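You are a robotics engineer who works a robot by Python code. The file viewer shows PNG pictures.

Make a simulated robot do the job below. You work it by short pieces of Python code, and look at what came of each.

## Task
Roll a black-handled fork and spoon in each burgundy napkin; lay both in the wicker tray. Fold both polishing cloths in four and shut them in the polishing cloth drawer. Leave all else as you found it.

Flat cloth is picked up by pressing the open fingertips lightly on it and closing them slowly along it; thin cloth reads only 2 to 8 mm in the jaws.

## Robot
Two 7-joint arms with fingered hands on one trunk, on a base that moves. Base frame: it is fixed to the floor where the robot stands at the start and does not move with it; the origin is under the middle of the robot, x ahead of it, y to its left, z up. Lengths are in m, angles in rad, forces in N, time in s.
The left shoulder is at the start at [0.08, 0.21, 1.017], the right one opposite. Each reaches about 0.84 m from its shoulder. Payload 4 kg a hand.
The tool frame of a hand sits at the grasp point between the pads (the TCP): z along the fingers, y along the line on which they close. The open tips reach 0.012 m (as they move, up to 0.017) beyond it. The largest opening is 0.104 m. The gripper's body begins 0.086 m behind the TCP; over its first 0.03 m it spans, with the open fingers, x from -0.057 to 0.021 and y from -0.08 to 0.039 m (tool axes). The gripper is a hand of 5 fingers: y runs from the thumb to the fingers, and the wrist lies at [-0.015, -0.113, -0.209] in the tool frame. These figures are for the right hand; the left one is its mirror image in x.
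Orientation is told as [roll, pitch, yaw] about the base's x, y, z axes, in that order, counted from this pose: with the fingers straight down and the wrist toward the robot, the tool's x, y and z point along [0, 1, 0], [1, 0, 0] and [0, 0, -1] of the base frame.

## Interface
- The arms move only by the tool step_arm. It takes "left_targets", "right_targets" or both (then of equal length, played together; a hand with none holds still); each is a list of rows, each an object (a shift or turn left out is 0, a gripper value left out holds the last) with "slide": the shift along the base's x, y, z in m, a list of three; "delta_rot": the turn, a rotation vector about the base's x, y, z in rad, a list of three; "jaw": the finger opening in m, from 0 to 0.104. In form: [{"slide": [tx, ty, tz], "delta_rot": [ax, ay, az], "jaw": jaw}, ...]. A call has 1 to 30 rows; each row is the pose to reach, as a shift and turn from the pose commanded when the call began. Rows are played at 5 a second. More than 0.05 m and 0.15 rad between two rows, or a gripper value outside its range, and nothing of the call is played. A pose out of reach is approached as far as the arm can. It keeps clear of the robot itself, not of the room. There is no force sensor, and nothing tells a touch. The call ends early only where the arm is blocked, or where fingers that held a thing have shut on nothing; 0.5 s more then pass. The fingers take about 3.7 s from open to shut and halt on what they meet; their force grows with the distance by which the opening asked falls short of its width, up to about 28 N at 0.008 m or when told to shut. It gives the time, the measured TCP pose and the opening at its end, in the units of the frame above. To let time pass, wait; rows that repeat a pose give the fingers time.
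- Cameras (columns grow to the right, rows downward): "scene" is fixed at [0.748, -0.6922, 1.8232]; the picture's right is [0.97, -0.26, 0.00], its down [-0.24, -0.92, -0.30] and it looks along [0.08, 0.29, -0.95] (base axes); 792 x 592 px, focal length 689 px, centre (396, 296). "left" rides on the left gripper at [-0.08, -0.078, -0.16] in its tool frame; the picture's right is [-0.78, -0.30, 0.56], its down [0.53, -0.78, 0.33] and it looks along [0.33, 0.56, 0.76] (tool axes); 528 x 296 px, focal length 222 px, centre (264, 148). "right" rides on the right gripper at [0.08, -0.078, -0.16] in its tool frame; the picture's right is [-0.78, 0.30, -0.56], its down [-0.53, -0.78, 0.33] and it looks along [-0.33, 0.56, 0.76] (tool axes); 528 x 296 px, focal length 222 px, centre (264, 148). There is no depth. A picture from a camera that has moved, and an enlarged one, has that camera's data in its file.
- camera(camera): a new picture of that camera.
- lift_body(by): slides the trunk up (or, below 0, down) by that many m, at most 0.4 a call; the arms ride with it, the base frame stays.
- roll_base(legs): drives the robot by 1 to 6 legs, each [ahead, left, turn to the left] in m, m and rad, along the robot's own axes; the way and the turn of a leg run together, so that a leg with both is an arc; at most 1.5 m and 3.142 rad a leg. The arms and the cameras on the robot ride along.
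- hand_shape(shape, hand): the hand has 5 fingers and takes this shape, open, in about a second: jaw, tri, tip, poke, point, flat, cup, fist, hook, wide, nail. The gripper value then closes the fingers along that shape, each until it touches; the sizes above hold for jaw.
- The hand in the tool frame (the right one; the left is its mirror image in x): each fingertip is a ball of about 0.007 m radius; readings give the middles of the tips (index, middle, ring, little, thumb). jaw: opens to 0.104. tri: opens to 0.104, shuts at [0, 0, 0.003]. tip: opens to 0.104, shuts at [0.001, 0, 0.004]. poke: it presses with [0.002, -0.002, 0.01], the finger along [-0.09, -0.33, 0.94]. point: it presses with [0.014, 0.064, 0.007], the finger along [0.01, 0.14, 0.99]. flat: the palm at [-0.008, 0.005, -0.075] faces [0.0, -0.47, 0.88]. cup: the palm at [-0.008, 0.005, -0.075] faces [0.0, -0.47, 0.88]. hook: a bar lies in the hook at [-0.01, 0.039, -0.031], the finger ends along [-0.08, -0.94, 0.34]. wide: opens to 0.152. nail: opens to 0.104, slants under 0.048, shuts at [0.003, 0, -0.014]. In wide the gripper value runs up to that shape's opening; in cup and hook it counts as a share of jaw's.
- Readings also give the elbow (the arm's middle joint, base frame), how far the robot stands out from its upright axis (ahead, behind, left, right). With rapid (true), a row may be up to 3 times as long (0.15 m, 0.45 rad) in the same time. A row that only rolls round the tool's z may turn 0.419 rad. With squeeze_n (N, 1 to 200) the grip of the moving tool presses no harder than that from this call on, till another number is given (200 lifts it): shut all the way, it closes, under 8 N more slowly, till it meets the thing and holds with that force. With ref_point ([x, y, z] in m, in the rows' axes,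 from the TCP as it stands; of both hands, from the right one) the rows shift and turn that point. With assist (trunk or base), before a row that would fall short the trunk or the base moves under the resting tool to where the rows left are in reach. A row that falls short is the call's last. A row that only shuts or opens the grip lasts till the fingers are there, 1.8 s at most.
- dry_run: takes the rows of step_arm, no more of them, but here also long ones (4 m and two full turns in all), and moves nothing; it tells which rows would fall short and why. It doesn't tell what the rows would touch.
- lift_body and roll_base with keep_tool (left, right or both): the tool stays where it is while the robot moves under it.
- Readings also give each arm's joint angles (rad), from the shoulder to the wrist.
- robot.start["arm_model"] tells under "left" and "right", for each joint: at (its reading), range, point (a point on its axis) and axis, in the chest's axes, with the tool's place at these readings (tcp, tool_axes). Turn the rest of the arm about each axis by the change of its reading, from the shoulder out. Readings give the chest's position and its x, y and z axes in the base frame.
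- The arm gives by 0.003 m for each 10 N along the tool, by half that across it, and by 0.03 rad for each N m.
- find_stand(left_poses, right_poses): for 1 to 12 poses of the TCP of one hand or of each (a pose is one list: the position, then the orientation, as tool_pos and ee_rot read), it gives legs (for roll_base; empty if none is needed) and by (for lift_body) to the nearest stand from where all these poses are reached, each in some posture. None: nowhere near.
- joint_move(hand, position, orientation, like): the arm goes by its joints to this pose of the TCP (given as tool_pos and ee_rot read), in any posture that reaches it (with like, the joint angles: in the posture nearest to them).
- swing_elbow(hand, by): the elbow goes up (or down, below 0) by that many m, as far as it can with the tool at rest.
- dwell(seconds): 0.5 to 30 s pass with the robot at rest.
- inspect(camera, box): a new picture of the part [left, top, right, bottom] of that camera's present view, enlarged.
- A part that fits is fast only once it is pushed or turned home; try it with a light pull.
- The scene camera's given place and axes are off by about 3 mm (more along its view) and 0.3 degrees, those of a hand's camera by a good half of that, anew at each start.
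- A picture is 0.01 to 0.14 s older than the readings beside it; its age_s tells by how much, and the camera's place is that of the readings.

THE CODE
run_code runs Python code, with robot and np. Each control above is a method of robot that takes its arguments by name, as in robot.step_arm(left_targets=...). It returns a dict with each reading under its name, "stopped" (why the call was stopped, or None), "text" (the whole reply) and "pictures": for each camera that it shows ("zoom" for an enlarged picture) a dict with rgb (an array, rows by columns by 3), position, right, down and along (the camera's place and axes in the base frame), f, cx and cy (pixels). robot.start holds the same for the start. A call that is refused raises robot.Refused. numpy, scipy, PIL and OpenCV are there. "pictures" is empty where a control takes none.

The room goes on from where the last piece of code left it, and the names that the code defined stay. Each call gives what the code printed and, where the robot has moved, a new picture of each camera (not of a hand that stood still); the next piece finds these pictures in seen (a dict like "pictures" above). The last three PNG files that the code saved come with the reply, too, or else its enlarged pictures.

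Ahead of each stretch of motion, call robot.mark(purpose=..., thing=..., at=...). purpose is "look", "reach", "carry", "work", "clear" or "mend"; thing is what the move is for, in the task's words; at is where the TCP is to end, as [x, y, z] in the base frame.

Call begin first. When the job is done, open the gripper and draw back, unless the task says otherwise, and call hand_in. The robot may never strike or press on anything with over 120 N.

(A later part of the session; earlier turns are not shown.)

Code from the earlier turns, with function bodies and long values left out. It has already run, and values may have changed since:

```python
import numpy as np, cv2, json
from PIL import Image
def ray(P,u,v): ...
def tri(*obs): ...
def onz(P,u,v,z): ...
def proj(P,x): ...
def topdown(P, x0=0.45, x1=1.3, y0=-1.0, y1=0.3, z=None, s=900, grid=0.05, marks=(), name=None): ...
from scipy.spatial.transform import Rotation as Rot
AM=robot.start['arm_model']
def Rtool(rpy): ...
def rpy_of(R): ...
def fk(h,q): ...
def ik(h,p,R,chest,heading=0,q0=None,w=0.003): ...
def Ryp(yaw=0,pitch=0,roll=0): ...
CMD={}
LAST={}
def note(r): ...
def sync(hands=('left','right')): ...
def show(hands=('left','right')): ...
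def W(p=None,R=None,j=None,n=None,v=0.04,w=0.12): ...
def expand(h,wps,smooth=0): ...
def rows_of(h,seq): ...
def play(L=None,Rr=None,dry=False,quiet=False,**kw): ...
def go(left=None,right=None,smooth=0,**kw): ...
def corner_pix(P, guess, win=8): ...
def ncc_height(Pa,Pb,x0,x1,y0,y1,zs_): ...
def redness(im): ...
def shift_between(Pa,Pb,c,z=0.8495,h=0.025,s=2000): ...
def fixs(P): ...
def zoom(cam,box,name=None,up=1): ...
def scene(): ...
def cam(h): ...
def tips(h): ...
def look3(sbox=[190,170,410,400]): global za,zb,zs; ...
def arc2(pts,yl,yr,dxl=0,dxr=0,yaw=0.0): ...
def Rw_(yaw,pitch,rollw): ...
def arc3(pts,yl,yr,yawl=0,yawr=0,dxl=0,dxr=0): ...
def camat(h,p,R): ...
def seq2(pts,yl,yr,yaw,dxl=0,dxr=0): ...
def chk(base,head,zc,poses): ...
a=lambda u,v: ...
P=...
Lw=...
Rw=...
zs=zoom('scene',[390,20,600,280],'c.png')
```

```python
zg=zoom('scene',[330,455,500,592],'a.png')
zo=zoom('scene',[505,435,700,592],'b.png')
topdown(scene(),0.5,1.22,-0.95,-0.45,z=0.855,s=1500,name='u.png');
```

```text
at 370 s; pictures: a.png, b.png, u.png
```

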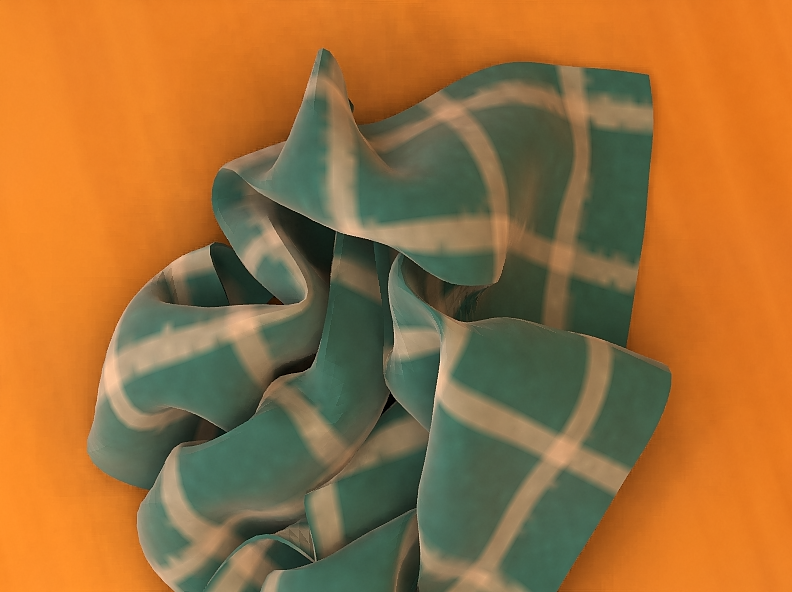

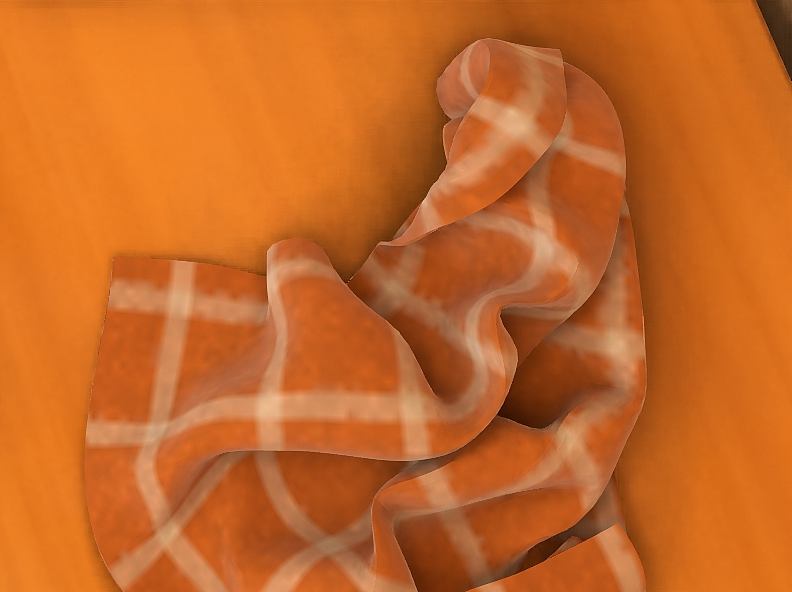

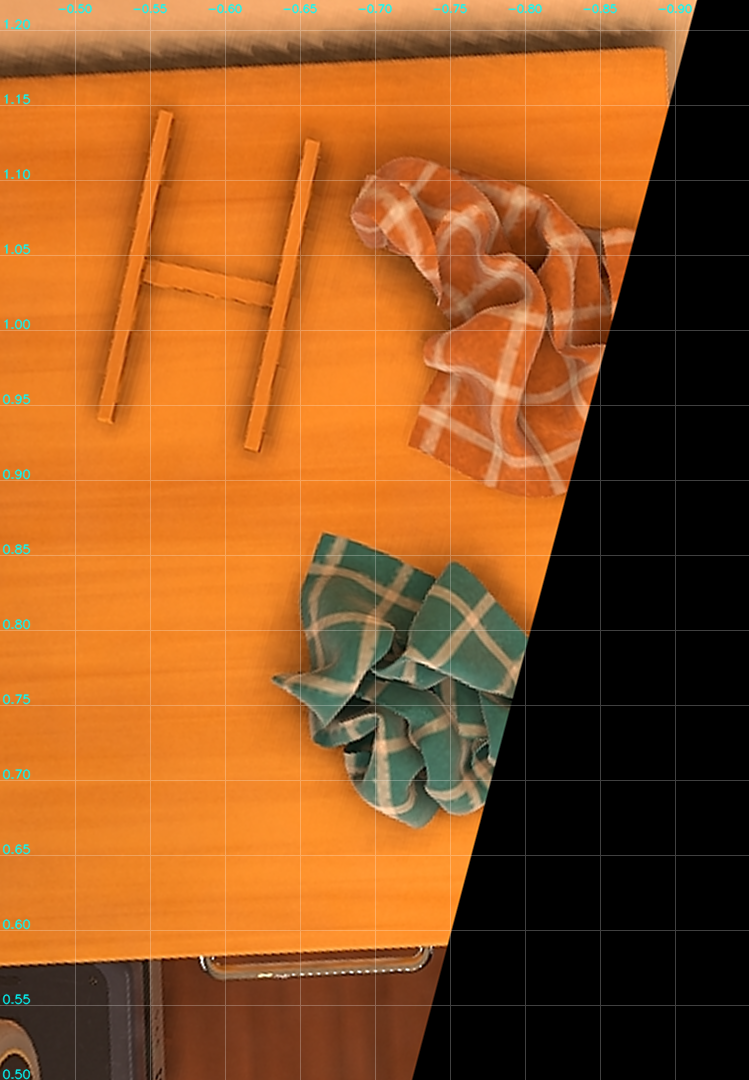

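```python
print(AM['left']['range'])
def best(h,p,R,ch,head,n=6):
    lo,hi=np.array(AM[h]['range']).T;out=[]
    rng=np.random.default_rng(0)
    for k in range(n):
        q0=np.array([0.5,0.9,-1.4,1.5,0.4,-1.1,1.0])+(rng.normal(0,0.5,7) if k else 0)
        q,e,pts=ik(h,p,R,ch,head,q0,w=0.001)
        out.append((np.min(np.minimum(q-lo,hi-q))-100*e,e,q,pts))
    out.sort(key=lambda t:-t[0]);return out[0]
def chk2(base,zc,poses):
    ch=np.array([base[0],base[1],zc])
    for h,name,p,R in poses:
        m,e,q,pts=best(h,p,R,ch,base[2])
        print('%-5s %-10s'%(h,name),np.round(p,3),'err %.4f margin %.2f'%(e,m),np.round(q,2),'elb',pts[3].round(2))
hp=np.pi/2
poses=[('left','pick',(0.833,-0.685,0.86),Ryp(-0.38,0)),('left','hang',(0.78,-0.40,1.28),Ryp(-0.5,-0.7)),
('left','f1 top',(0.82,-0.27,1.15),Ryp(0,-0.25)),('right','f1 top',(0.82,-0.53,1.15),Ryp(0,-0.25)),
('left','f1 mid',(0.66,-0.27,1.0),Ryp(0,-0.1)),('right','f1 mid',(0.66,-0.53,1.0),Ryp(0,-0.1)),
('left','f1 end',(0.81,-0.27,0.875),Ryp(0,0.5)),('right','f1 end',(0.81,-0.53,0.875),Ryp(0,0.5)),
('left','f2 R',(0.81,-0.53,0.86),Ryp(-hp-0.55,0)),('right','f2 R',(0.69,-0.53,0.86),Ryp(-hp+0.55,0)),
('left','f2 top',(0.81,-0.40,0.99),Ryp(-hp-0.55,0)),('right','f2 top',(0.69,-0.40,0.99),Ryp(-hp+0.55,0)),
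('left','f2 L',(0.81,-0.27,0.87),Ryp(-hp-0.55,0)),('right','f2 L',(0.69,-0.27,0.87),Ryp(-hp+0.55,0))]
for b in [(0.36,-0.16,-0.6),(0.36,-0.2,-0.45)]:
    print(b);chk2(b,1.317,poses)
# how close may the hands come?
def dr(pl,Rl,pr,Rr_,j=0.04):
    a={}
    for h,p,R in(('left',pl,Rl),('right',pr,Rr_)):
        c=CMD[h];a[h+'_targets']=[dict(slide=list(map(float,np.array(p)-c['p'])),delta_rot=list(map(float,Rot.from_matrix(R@c['R'].T).as_rotvec())),jaw=j)]
    return robot.dry_run(**a)['text']
for sp,yw in [(0.13,0.55),(0.11,0.55),(0.11,0.75),(0.13,0.75),(0.15,0.55)]:
    print(sp,yw,dr((0.82,-0.2+sp/2,0.92),Ryp(-yw,0),(0.82,-0.2-sp/2,0.92),Ryp(yw,0))[:330])
```

```text
[[-1.8675, 1.8675], [-1.15192, 2.16421], [-2.56563, 2.56563], [0.03491, 2.56563], [-2.86234, 2.86234], [-2.00713, 2.00713], [-3.00197, 3.00197]]
(0.36, -0.16, -0.6)
left  pick       [ 0.833 -0.685  0.86 ] err 0.0672 margin -6.69 [-0.63  1.15 -0.95  0.06  0.23 -0.77  1.29] elb [ 0.65 -0.28  1.18]
left  hang       [ 0.78 -0.4   1.28] err 0.0000 margin 0.03 [ 0.27  1.6  -1.37  2.11  0.31 -1.98  1.49] elb [ 0.83 -0.11  1.32]
left  f1 top     [ 0.82 -0.27  1.15] err 0.0000 margin 0.03 [ 0.57  1.67 -1.59  2.14  0.87 -1.98  2.03] elb [ 0.84 -0.02  1.35]
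right f1 top     [ 0.82 -0.53  1.15] err 0.0000 margin 0.92 [ 0.57  1.22 -1.18  1.6   0.95 -1.08  0.3 ] elb [ 0.4  -0.64  1.21]
left  f1 mid     [ 0.66 -0.27  1.  ] err 0.0000 margin 0.07 [ 0.69 -0.13 -1.67  2.13 -0.96 -1.93  1.12] elb [ 0.51 -0.01  1.02]
right f1 mid     [ 0.66 -0.53  1.  ] err 0.0000 margin 0.61 [ 1.18  0.6  -1.45  1.96  0.71 -1.21 -0.07] elb [ 0.25 -0.54  1.07]
left  f1 end     [ 0.81  -0.27   0.875] err 0.0000 margin 0.62 [ 0.81  0.98 -1.75  1.53  0.83 -1.39  1.46] elb [0.79 0.04 1.15]
right f1 end     [ 0.81  -0.53   0.875] err 0.0000 margin 0.49 [-0.01  1.12 -1.3   0.52  1.13 -1.16 -0.08] elb [ 0.52 -0.54  1.18]
left  f2 R       [ 0.81 -0.53  0.86] err 0.0001 margin 0.26 [-0.15  1.04 -0.9   0.3   1.48 -1.04 -1.41] elb [ 0.74 -0.19  1.15]
right f2 R       [ 0.69 -0.53  0.86] err 0.0000 margin 0.65 [ 0.67  0.4  -1.41  1.54 -0.2  -1.36  1.22] elb [ 0.32 -0.49  1.04]
left  f2 top     [ 0.81 -0.4   0.99] err 0.0000 margin 0.73 [ 0.54  1.03 -1.27  1.29  1.47 -1.27 -0.94] elb [ 0.8  -0.03  1.16]
right f2 top     [ 0.69 -0.4   0.99] err 0.0000 margin 0.06 [ 0.19  0.94 -1.55  1.81  0.32 -1.94  1.81] elb [ 0.46 -0.56  1.14]
left  f2 L       [ 0.81 -0.27  0.87] err 0.0000 margin 0.82 [ 1.03  0.8  -1.58  1.37  1.44 -1.19 -1.29] elb [0.73 0.08 1.11]
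right f2 L       [ 0.69 -0.27  0.87] err 0.0000 margin 0.21 [-0.3   0.78 -1.56  1.38  0.24 -1.8   2.12] elb [ 0.5  -0.46  1.1 ]
(0.36, -0.2, -0.45)
left  pick       [ 0.833 -0.685  0.86 ] err 0.0623 margin -6.20 [-0.74  1.15 -0.95  0.06  0.24 -0.76  1.25] elb [ 0.64 -0.29  1.18]
left  hang       [ 0.78 -0.4   1.28] err 0.0000 margin 0.07 [ 0.2   1.48 -1.29  2.14  0.21 -1.93  1.35] elb [ 0.82 -0.1   1.28]
left  f1 top     [ 0.82 -0.27  1.15] err 0.0000 margin 0.03 [ 0.52  1.57 -1.54  2.14  0.75 -1.98  1.88] elb [ 0.82 -0.    1.32]
right f1 top     [ 0.82 -0.53  1.15] err 0.0000 margin 0.76 [ 0.75  1.19 -1.22  1.8   0.86 -1.17  0.47] elb [ 0.42 -0.69  1.2 ]
left  f1 mid     [ 0.66 -0.27  1.  ] err 0.0000 margin 0.17 [ 0.32 -0.18 -1.33  2.17 -0.96 -1.84  1.03] elb [ 0.47 -0.02  1.02]
right f1 mid     [ 0.66 -0.53  1.  ] err 0.0000 margin 0.43 [ 1.17  1.5  -2.11  2.14  0.5  -0.64  1.07] elb [ 0.31 -0.72  1.31]
left  f1 end     [ 0.81  -0.27   0.875] err 0.0000 margin 0.64 [ 0.7   0.99 -1.74  1.5   0.84 -1.37  1.38] elb [0.76 0.04 1.15]
right f1 end     [ 0.81  -0.53   0.875] err 0.0000 margin 0.82 [ 0.28  1.09 -1.49  0.87  1.12 -1.18  0.18] elb [ 0.53 -0.61  1.18]
left  f2 R       [ 0.81 -0.53  0.86] err 0.0001 margin 0.21 [-0.28  1.06 -0.88  0.25  1.49 -1.07 -1.48] elb [ 0.72 -0.2   1.16]
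right f2 R       [ 0.69 -0.53  0.86] err 0.0000 margin 0.59 [ 1.05  0.25 -1.66  1.67 -0.35 -1.41  1.22] elb [ 0.33 -0.5   1.03]
left  f2 top     [ 0.81 -0.4   0.99] err 0.0000 margin 0.70 [ 0.42  1.03 -1.25  1.25  1.49 -1.31 -1.01] elb [ 0.78 -0.03  1.16]
right f2 top     [ 0.69 -0.4   0.99] err 0.0000 margin 0.03 [ 0.2   1.11 -1.72  1.88  0.57 -1.98  2.17] elb [ 0.54 -0.6   1.19]
left  f2 L       [ 0.81 -0.27  0.87] err 0.0000 margin 0.76 [ 0.88  0.8  -1.51  1.31  1.45 -1.24 -1.36] elb [0.71 0.06 1.11]
right f2 L       [ 0.69 -0.27  0.87] err 0.0000 margin 0.13 [-0.31  0.75 -1.52  1.38  0.26 -1.88  2.23] elb [ 0.54 -0.47  1.1 ]
0.13 0.55 every row is in reach
left fingertips at the last pose, as now bent (base frame): [[0.841, -0.155, 0.915], [0.85, -0.14, 0.915], [0.858, -0.127, 0.919], [0.868, -0.114, 0.931], [0.797, -0.121, 0.916]]
right fingertips at the last pose, as now bent (base frame): [[0.841, -0.247, 0.916], [0.85, -0.261, 0.915], [0.859, -0.274, 0.91
0.11 0.55 every row is in reach
left fingertips at the last pose, as now bent (base frame): [[0.841, -0.165, 0.915], [0.85, -0.15, 0.915], [0.858, -0.137, 0.919], [0.868, -0.124, 0.931], [0.797, -0.131, 0.916]]
right fingertips at the last pose, as now bent (base frame): [[0.841, -0.237, 0.916], [0.85, -0.251, 0.915], [0.859, -0.264, 0.91
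0.11 0.75 every row is in reach
left fingertips at the last pose, as now bent (base frame): [[0.836, -0.168, 0.915], [0.848, -0.156, 0.915], [0.859, -0.144, 0.919], [0.871, -0.134, 0.931], [0.8, -0.127, 0.916]]
right fingertips at the last pose, as now bent (base frame): [[0.837, -0.233, 0.916], [0.848, -0.245, 0.915], [0.86, -0.256, 0.91
0.13 0.75 every row is in reach
left fingertips at the last pose, as now bent (base frame): [[0.836, -0.158, 0.915], [0.848, -0.146, 0.915], [0.859, -0.134, 0.919], [0.871, -0.124, 0.931], [0.8, -0.117, 0.916]]
right fingertips at the last pose, as now bent (base frame): [[0.837, -0.243, 0.916], [0.848, -0.255, 0.915], [0.86, -0.266, 0.91
0.15 0.55 every row is in reach
left fingertips at the last pose, as now bent (base frame): [[0.841, -0.145, 0.915], [0.85, -0.13, 0.915], [0.858, -0.117, 0.919], [0.868, -0.104, 0.931], [0.797, -0.111, 0.916]]
right fingertips at the last pose, as now bent (base frame): [[0.841, -0.257, 0.916], [0.85, -0.271, 0.915], [0.859, -0.284, 0.91
at 370 s; pictures: scene
```

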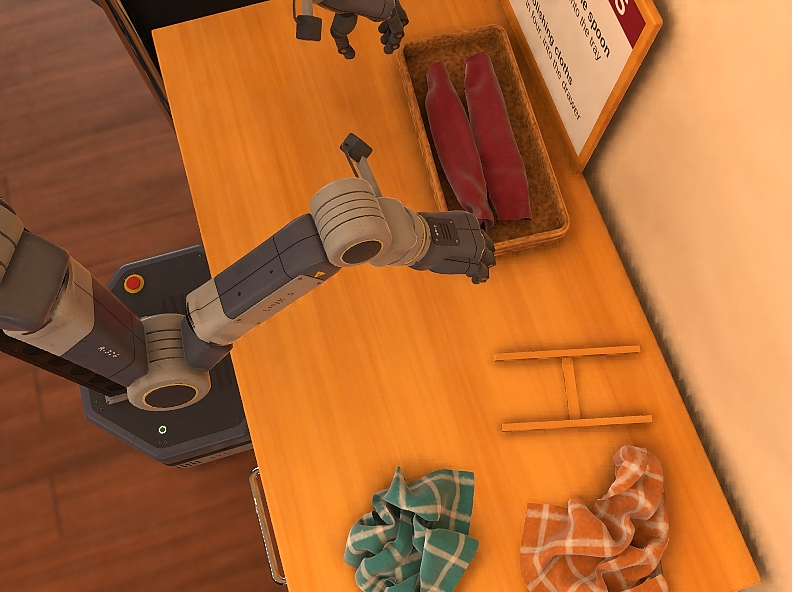

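```python
print(dr((0.82,-0.19,0.92),Ryp(0,0),(0.82,-0.21,0.92),Ryp(0,0))[:300])
robot.mark(purpose="reach",thing="green polishing cloth, free corner",at=[0.835,-0.686,0.86])
r=note(robot.roll_base(legs=[[-0.072,-0.30,0]]));sync();print(r['robot x, y, heading']);show()
CMD['left']['j']=0.04;CMD['right']['j']=0.04
Rc=cam('right');Image.fromarray(Rc['rgb']).resize((1056,592),Image.BICUBIC).save('b.png')
```

```text
left hand would fall short: row 1 (row 1: the arm would meet the other arm; short by 0.02 m and 0.0 rad; another posture of the arm reaches the last pose; with assist the robot looks for a place from which the rows are in reach)
right hand would fall short: row 1 (row 1: the arm would meet the other
[0.2953, -0.4973, 0.047]
t 372.1 stopped None
left [ 0.8104 -0.3673  0.9986] [0.    0.002 0.007] gap 0.0401 err mm [0. 0. 0.] elbow [0.52, -0.13, 1.113]
right [ 0.8278 -0.7021  1.    ] [-0.002  0.002  0.007] gap 0.0383 err mm [0. 0. 0.] elbow [0.47, -0.763, 1.036]
at 372 s; pictures: scene, right, left, b.png
```

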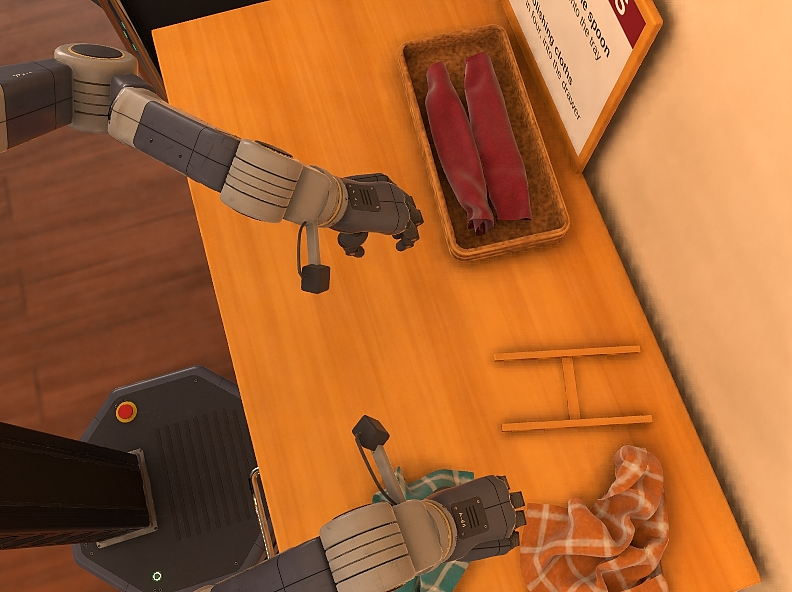

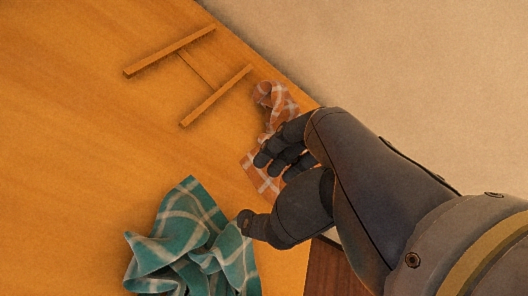

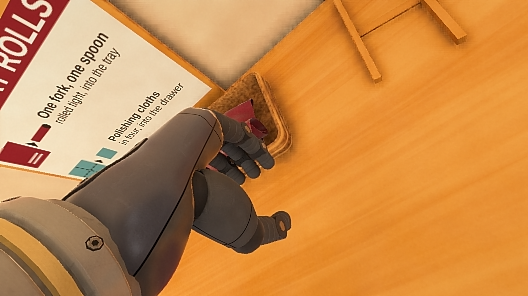

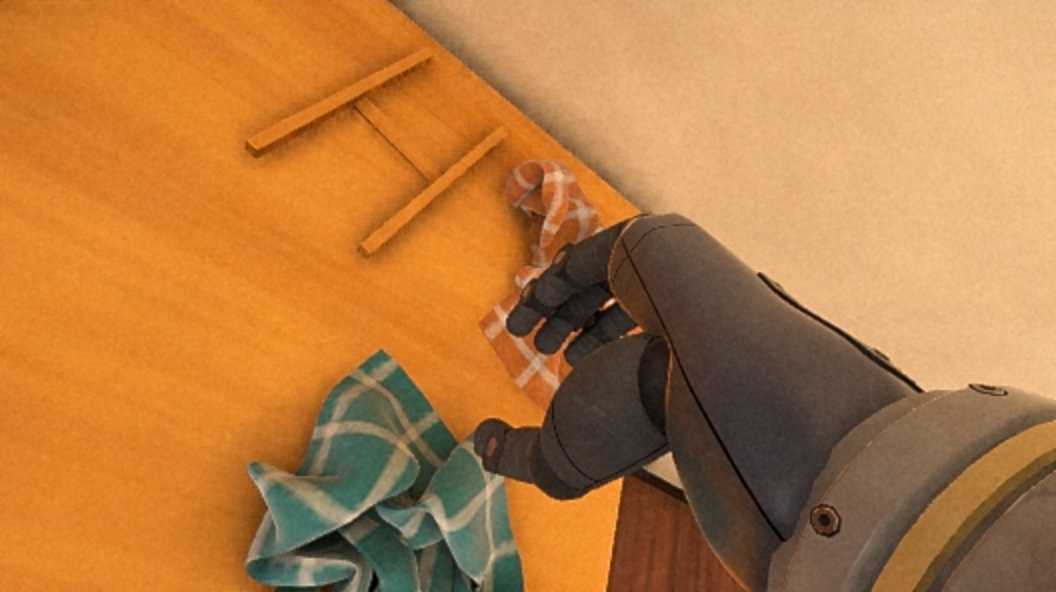

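```python
print(onz(Rc,191,175,0.852))
Lw=[W((0.822,-0.52,0.98),Ryp(-0.18,0),0.038,n=4),W((0.83,-0.66,0.94),Ryp(-0.36,-0.02),0.036,n=4),W((0.833,-0.682,0.905),Ryp(-0.38,-0.025),0.036,n=2)]
Rw=[W((0.76,-0.82,1.04),Rw_(0.1,-0.1,0.15),0.05,n=4),W((0.70,-0.89,1.06),Rw_(0.2,-0.2,0.3),0.06,n=4)]
go(Lw,Rw,smooth=1,dry=True)
go(Lw,Rw,smooth=1)
Lc=cam('left');za=zoom('left',[220,60,480,280],'a.png',2)
topdown(Lc,0.76,0.92,-0.78,-0.6,z=0.852,s=4000,name='t.png');print(tips('left'))
```

```text
[ 0.86471824 -0.66723217  0.852     ]
every row is in reach
left fingertips at the last pose, as now bent (base frame): [[0.856, -0.7, 0.902], [0.862, -0.684, 0.902], [0.868, -0.669, 0.906], [0.876, -0.655, 0.918], [0.807, -0.674, 0.902]]
right fingertips at the last pose, as now bent (base frame): [[0.725, -0.882, 1.064], [0.729, -0.898, 1.059], [0.732, -0.914, 1.059], [0.734, -0.933, 1.065], [0.674, -0.895, 1.05]]
t 375.3 stopped None
left [ 0.8332 -0.6839  0.9054] [ 0.002 -0.026 -0.38 ] gap 0.0365 err mm [ 0.2 -1.9  0.4] elbow [0.605, -0.352, 1.15]
right [ 0.6998 -0.8921  1.0591] [ 0.305 -0.253  0.134] gap 0.0592 err mm [-0.2 -2.1 -0.9] elbow [0.424, -0.791, 1.033]
[[ 0.8548 -0.6982  0.9025]
 [ 0.8602 -0.6835  0.9025]
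 [ 0.8667 -0.6684  0.9067]
 [ 0.8749 -0.6536  0.918 ]
 [ 0.8099 -0.6742  0.9013]]
at 375 s; pictures: scene, right, left, a.png, t.png
```

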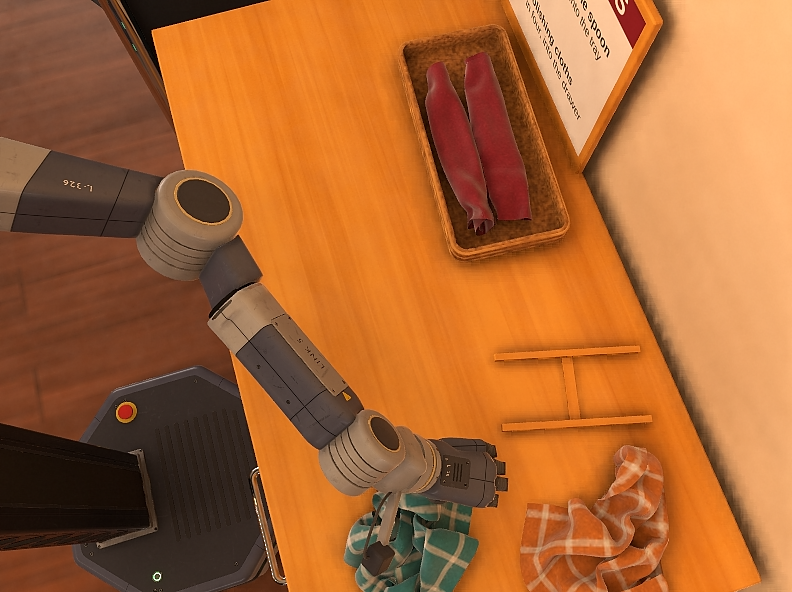

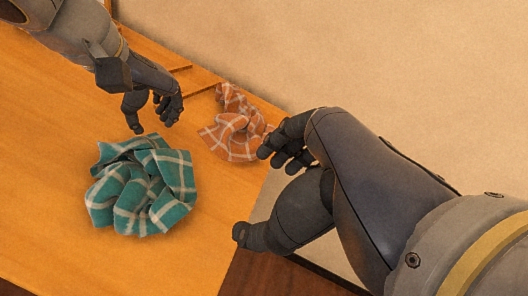

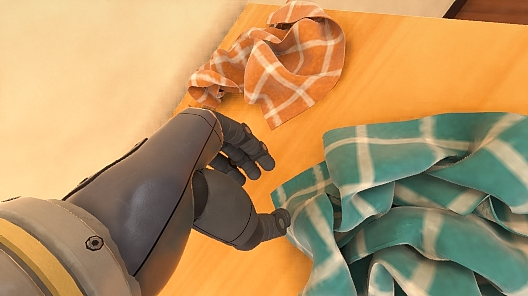

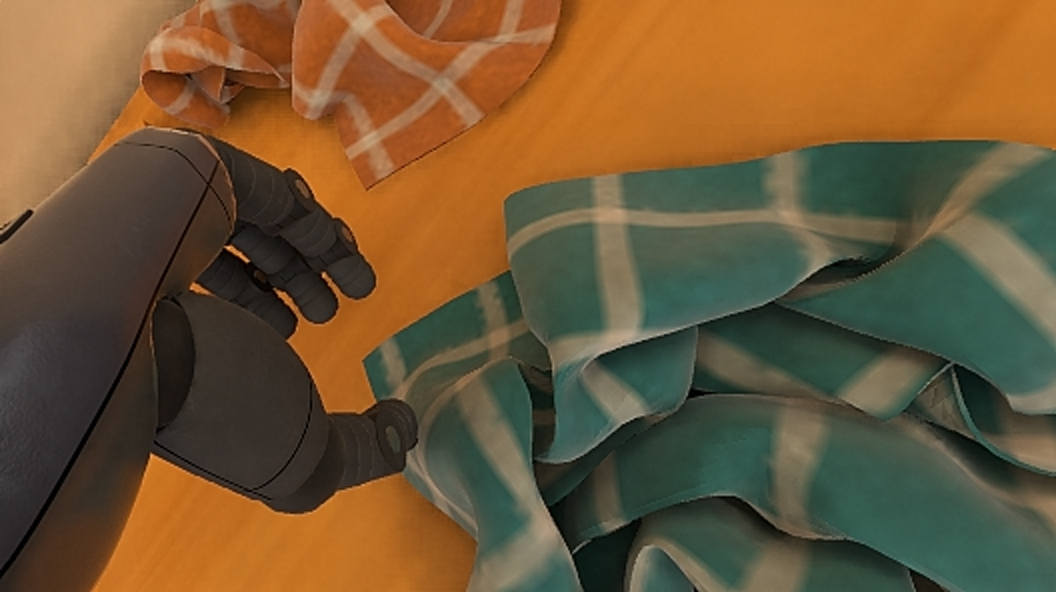

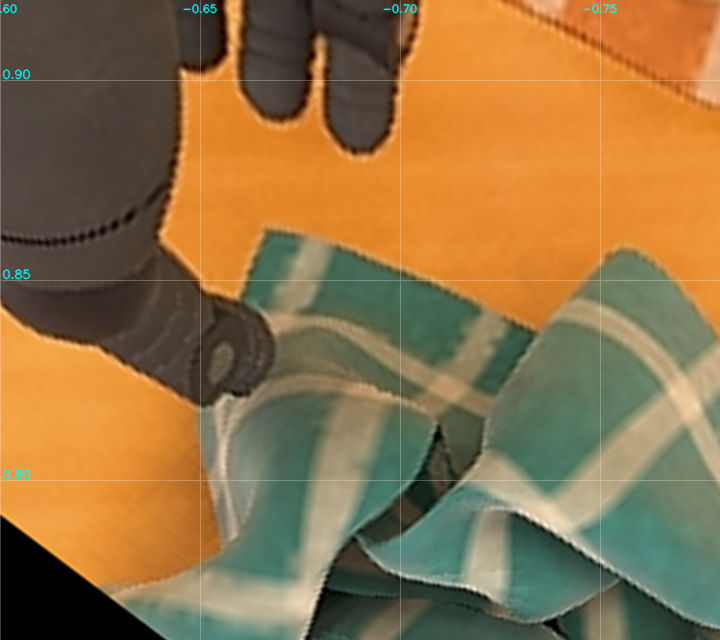

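```python
Lw=[W((0.841,-0.687,0.885),Ryp(-0.36,-0.025),n=1),W((0.841,-0.687,0.868),n=2),W((0.841,-0.687,0.8597),n=2),W((0.831,-0.683,0.8597),j=0.0,n=10),W(n=2)]
go(Lw,None,squeeze_n=12)
za=zoom('left',[220,100,420,260],'a.png',2);zb=zoom('right',[70,90,230,240],'b.png',2);print(tips('left'))
```

```text
t 379.2 stopped None
left [ 0.8317 -0.6857  0.8623] [ 0.002 -0.028 -0.365] gap 0.0094 err mm [ 0.7 -2.7  2.6] elbow [0.596, -0.366, 1.143]
[[ 0.8398 -0.6945  0.8586]
 [ 0.8461 -0.6794  0.8602]
 [ 0.8484 -0.6639  0.8626]
 [ 0.8541 -0.6489  0.8748]
 [ 0.8275 -0.6849  0.8625]]
at 379 s; pictures: scene, left, a.png, b.png
```

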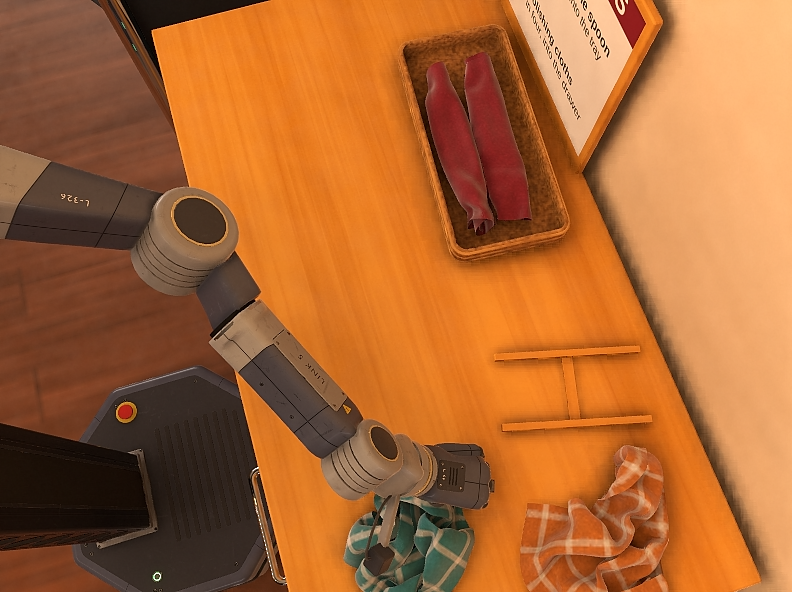

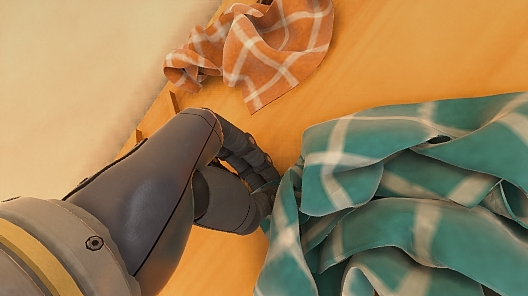

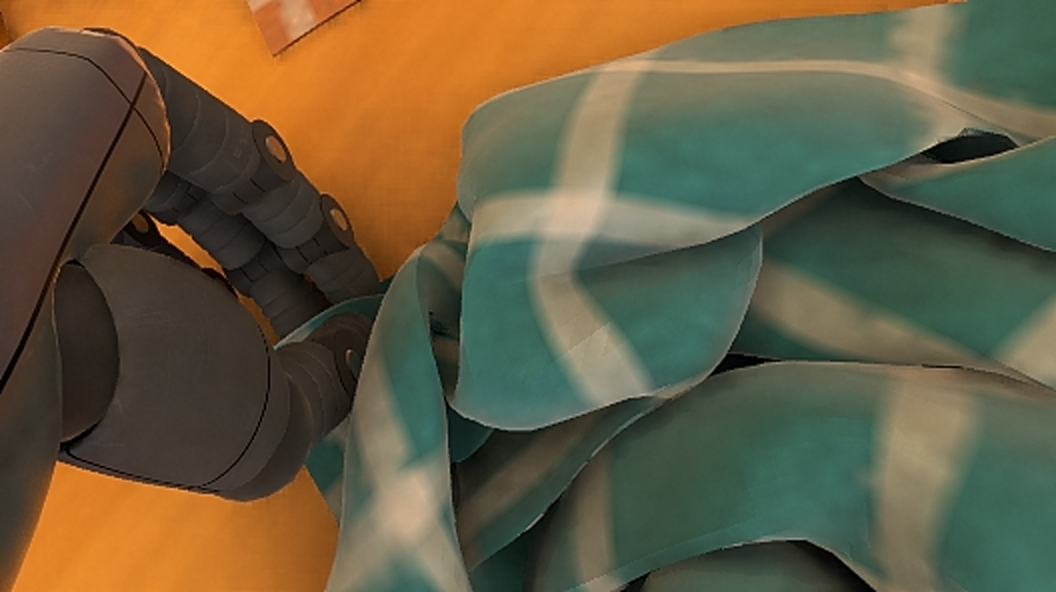

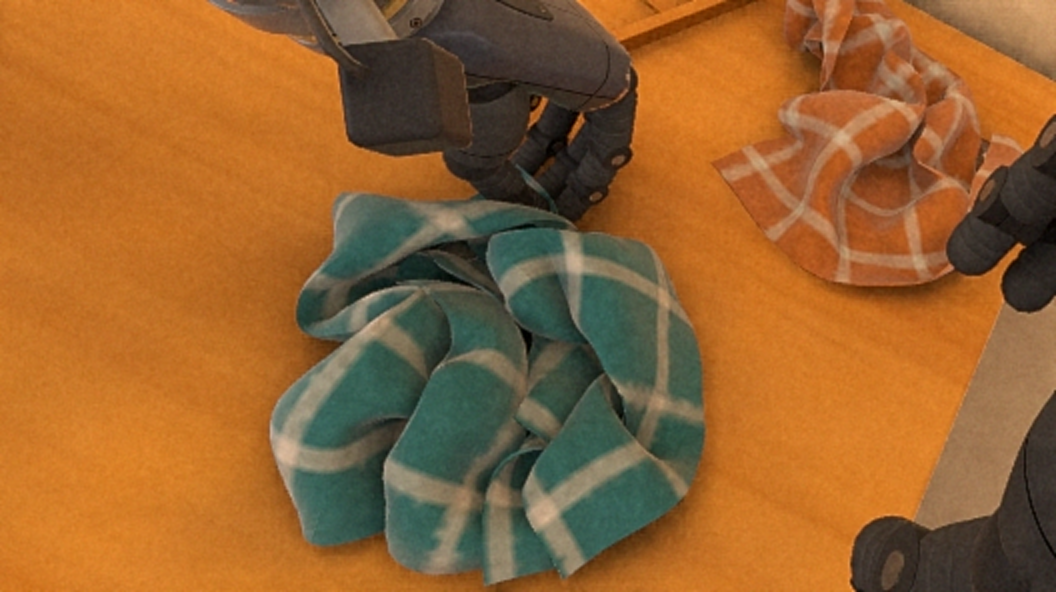

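```python
robot.mark(purpose="work",thing="green polishing cloth: lift by a corner to open it out",at=[0.80,-0.42,1.30])
Lw=[W((0.829,-0.682,0.88),None,n=2),W((0.815,-0.665,0.97),Ryp(-0.33,-0.15),n=3),W((0.80,-0.60,1.15),Ryp(-0.22,-0.45),n=6),W((0.80,-0.50,1.27),Ryp(-0.1,-0.65),n=5),W((0.80,-0.42,1.30),Ryp(0,-0.7),n=3)]
go(Lw,None,smooth=2,dry=True)
go(Lw,None,smooth=2)
robot.dwell(seconds=1.0)
zb=zoom('right',[0,0,300,200],'b.png',2)
zs=zoom('scene',[230,20,530,330],'c.png')
```

```text
every row is in reach
left fingertips at the last pose, as now bent (base frame): [[0.811, -0.427, 1.304], [0.81, -0.411, 1.305], [0.806, -0.395, 1.306], [0.798, -0.38, 1.316], [0.797, -0.423, 1.298]]
t 383.9 stopped None
left [ 0.8001 -0.4221  1.3005] [ 0.007 -0.704 -0.002] gap 0.0083 err mm [ 0.1 -2.1  0.5] elbow [0.62, -0.163, 1.217]
at 387 s; pictures: scene, left, b.png, c.png
```

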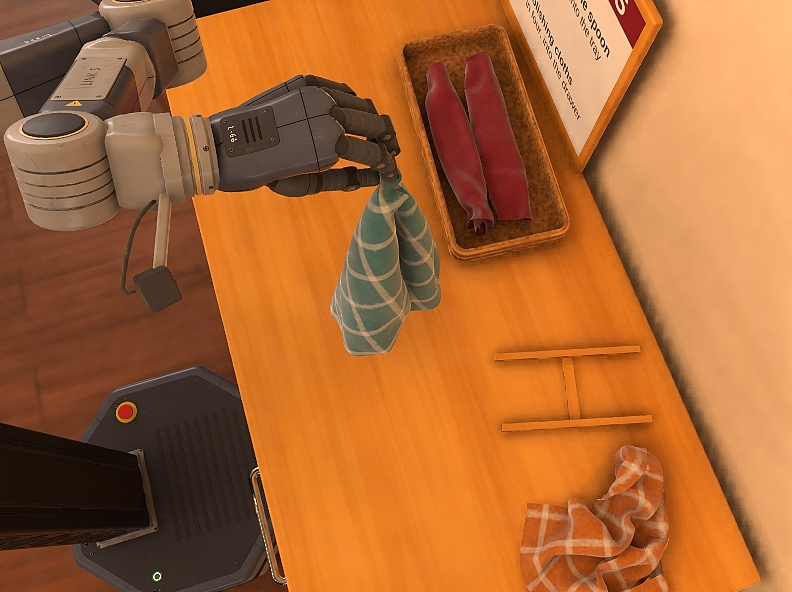

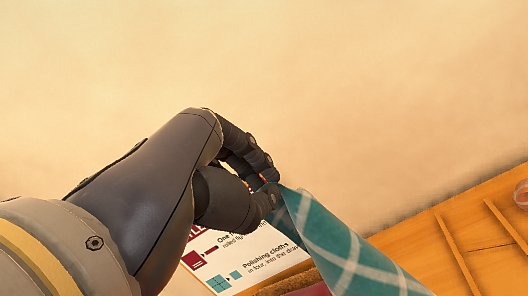

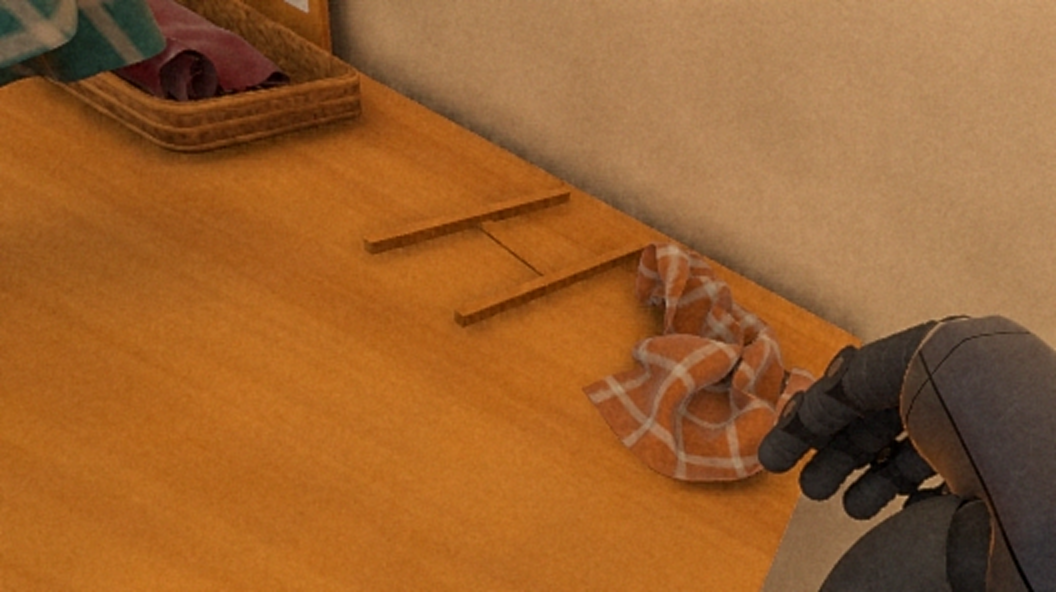

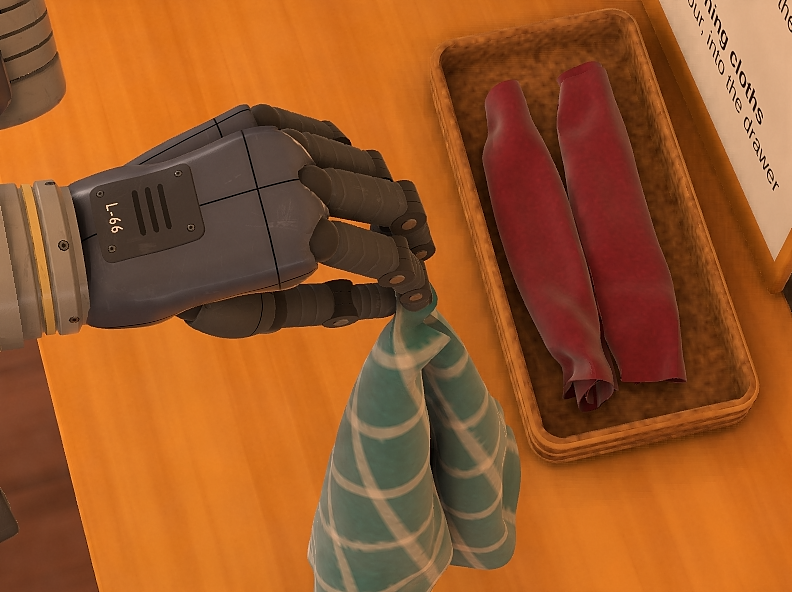

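```python
zs=zoom('scene',[300,165,470,365],'c.png')
for p,R in [((0.76,-0.66,1.03),Rw_(0,-0.2,1.2)),((0.74,-0.66,1.05),Ryp(0.0,0,1.45)),((0.72,-0.62,1.05),Ryp(0.3,0,1.45)),((0.72,-0.62,1.05),Ryp(-0.3,0,1.45))]:
    C=camat('right',p,R)
    print(np.round(C['position'],3),np.round(C['along'],2),[proj(C,x).round() for x in [(0.8,-0.42,1.3),(0.8,-0.45,1.02),(0.8,-0.42,0.9),p]])
    q,e,pts=ik('right',p,R,LAST['chest position'],0.045,np.array(LAST['right_joint angles']));print(e,q.round(2),pts[3].round(2),pts[5].round(2))
```

```text
[ 0.652 -0.764  1.157] [ 0.7   0.47 -0.54] [array([-135.,   16.]), array([148., 195.]), array([190., 235.]), array([258., 190.])]
3.991212943291325e-05 [ 0.93 -0.06 -0.34  1.76  1.25 -1.29 -0.06] [ 0.36 -0.68  1.02] [ 0.61 -0.84  1.08]
[ 0.663 -0.811  1.149] [ 0.56  0.72 -0.42] [array([22., 81.]), array([206., 184.]), array([246., 215.]), array([258., 190.])]
2.820234019814009e-05 [ 0.89  0.05 -0.27  1.59  1.48 -1.51  0.01] [ 0.38 -0.71  1.02] [ 0.63 -0.87  1.06]
[ 0.691 -0.787  1.149] [ 0.32  0.85 -0.42] [array([68., 17.]), array([243., 143.]), array([280., 178.]), array([258., 190.])]
2.8788049168732338e-05 [ 0.77  0.16 -0.29  1.48  1.53 -1.66 -0.01] [ 0.4  -0.73  1.02] [ 0.67 -0.85  1.06]
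[ 0.602 -0.741  1.149] [ 0.74  0.52 -0.42] [array([-15.,  93.]), array([204., 200.]), array([247., 236.]), array([258., 190.])]
4.582354010035424e-05 [ 1.12 -0.38 -0.43  1.9   1.32 -1.29 -0.06] [ 0.32 -0.6   1.05] [ 0.55 -0.79  1.06]
at 389 s; pictures: c.png
```

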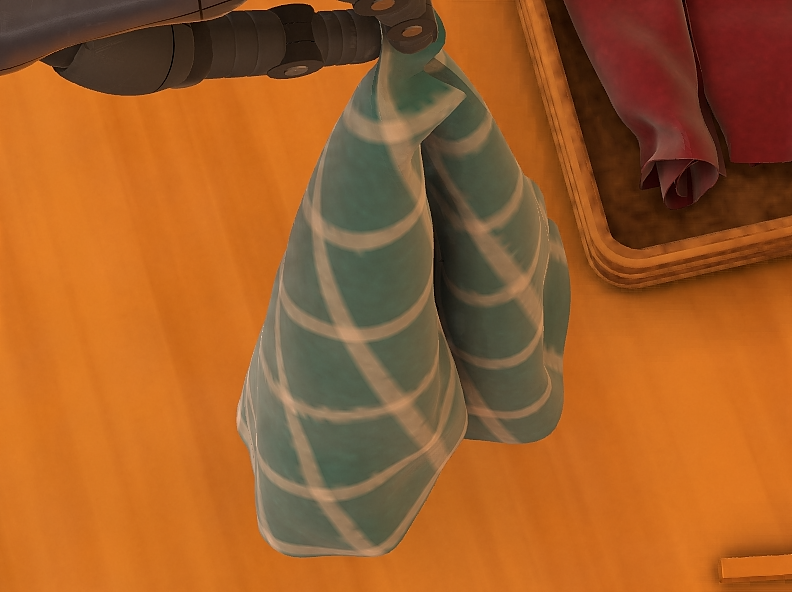

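```python
robot.mark(purpose="reach",thing="green polishing cloth, second corner",at=[0.76,-0.62,1.04])
Rw=[W((0.76,-0.63,1.04),Ryp(0.15,0,1.45),0.05,n=10)]
go(None,Rw,dry=True)
go(None,Rw)
Rc=cam('right');zb=zoom('right',[0,0,330,296],'b.png',2)
zs=zoom('scene',[300,165,470,365],'c.png')
```

```text
every row is in reach
right fingertips at the last pose, as now bent (base frame): [[0.796, -0.622, 1.045], [0.796, -0.624, 1.028], [0.797, -0.63, 1.012], [0.801, -0.643, 0.998], [0.722, -0.635, 1.039]]
t 392.1 stopped None
right [ 0.76   -0.6325  1.0397] [1.45 0.   0.15] gap 0.0493 err mm [ 0.  -2.5 -0.3] elbow [0.407, -0.728, 1.019]
at 392 s; pictures: scene, right, b.png, c.png
```

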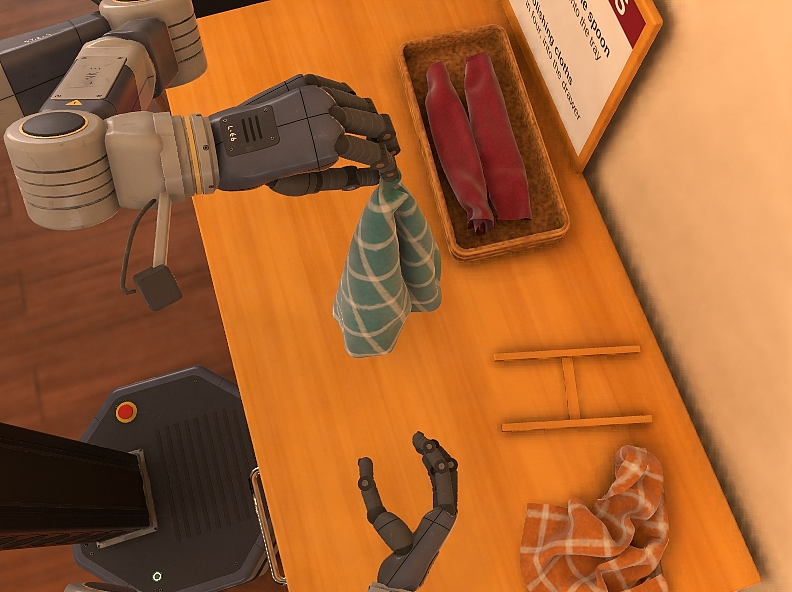

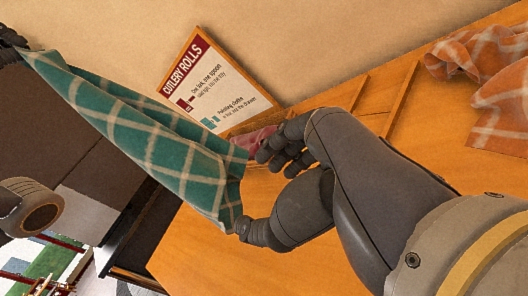

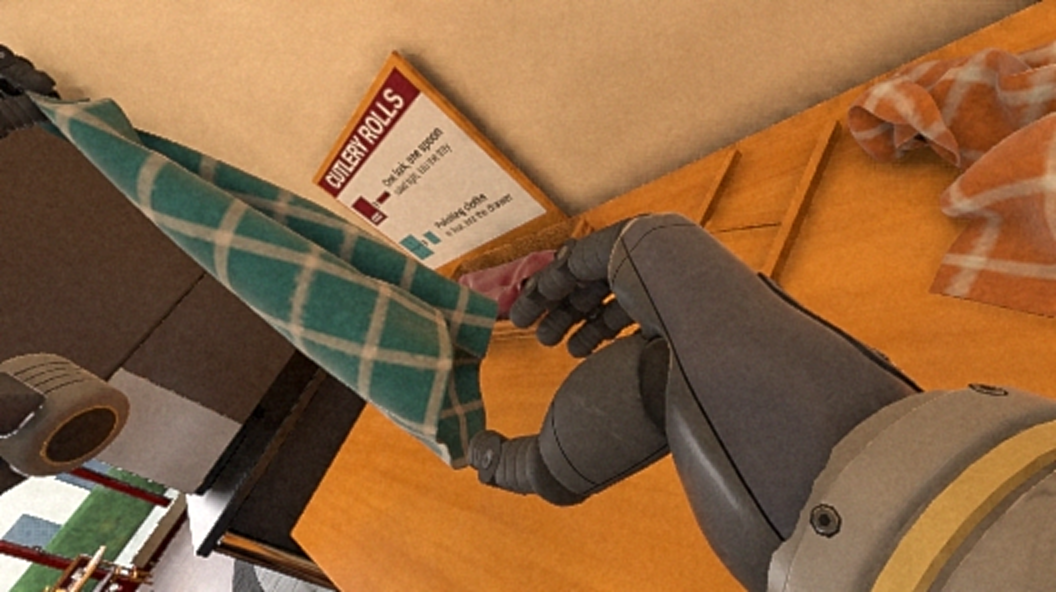

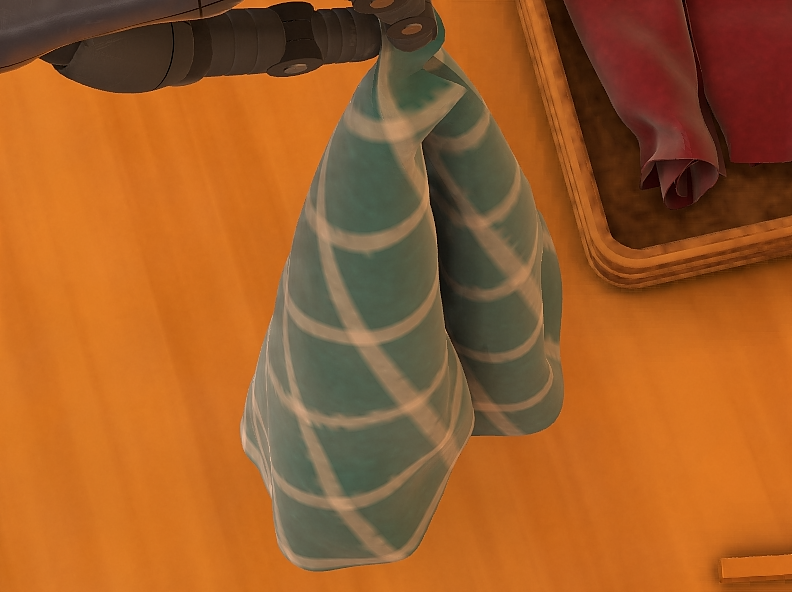

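```python
def upright(P,target,f=1400,size=(700,900),name=None):
    o=np.array(P['position']);al=np.array(target)-o;al/=np.linalg.norm(al)
    rt=np.cross(al,[0,0,1]);rt/=np.linalg.norm(rt);dn=np.cross(al,rt)
    w,h=size;u,v=np.meshgrid(np.arange(w)+0.5,np.arange(h)+0.5)
    d=al+((u-w/2)/f)[...,None]*rt+((v-h/2)/f)[...,None]*dn
    uv=proj(P,o+d).astype(np.float32);uv[(d@np.array(P['along']))<0.01]=-100
    im=cv2.remap(np.ascontiguousarray(P['rgb']),uv[...,0]-0.5,uv[...,1]-0.5,cv2.INTER_CUBIC)
    if name: Image.fromarray(im).save(name)
    return dict(rgb=im,position=o,right=rt,down=dn,along=al,f=f,cx=w/2,cy=h/2)
def hz(h,target,half=60):
    P=cam(h);u,v=proj(P,target)
    b=[int(max(0,u-half*1.78)),int(max(0,v-half)),int(min(528,u+half*1.78)),int(min(296,v+half))]
    return zoom(h,b)
zb=zoom('right',[0,10,300,260])
U=upright(zb,(0.80,-0.44,1.1),f=900,size=(600,1000),name='a.png')
z3=zoom('right',[150,120,290,245])
U2=upright(z3,(0.80,-0.44,0.99),f=1800,size=(900,900),name='b.png')
zs=zoom('scene',[320,250,460,365],'c.png')
```

```text
at 392 s; pictures: a.png, b.png, c.png
```

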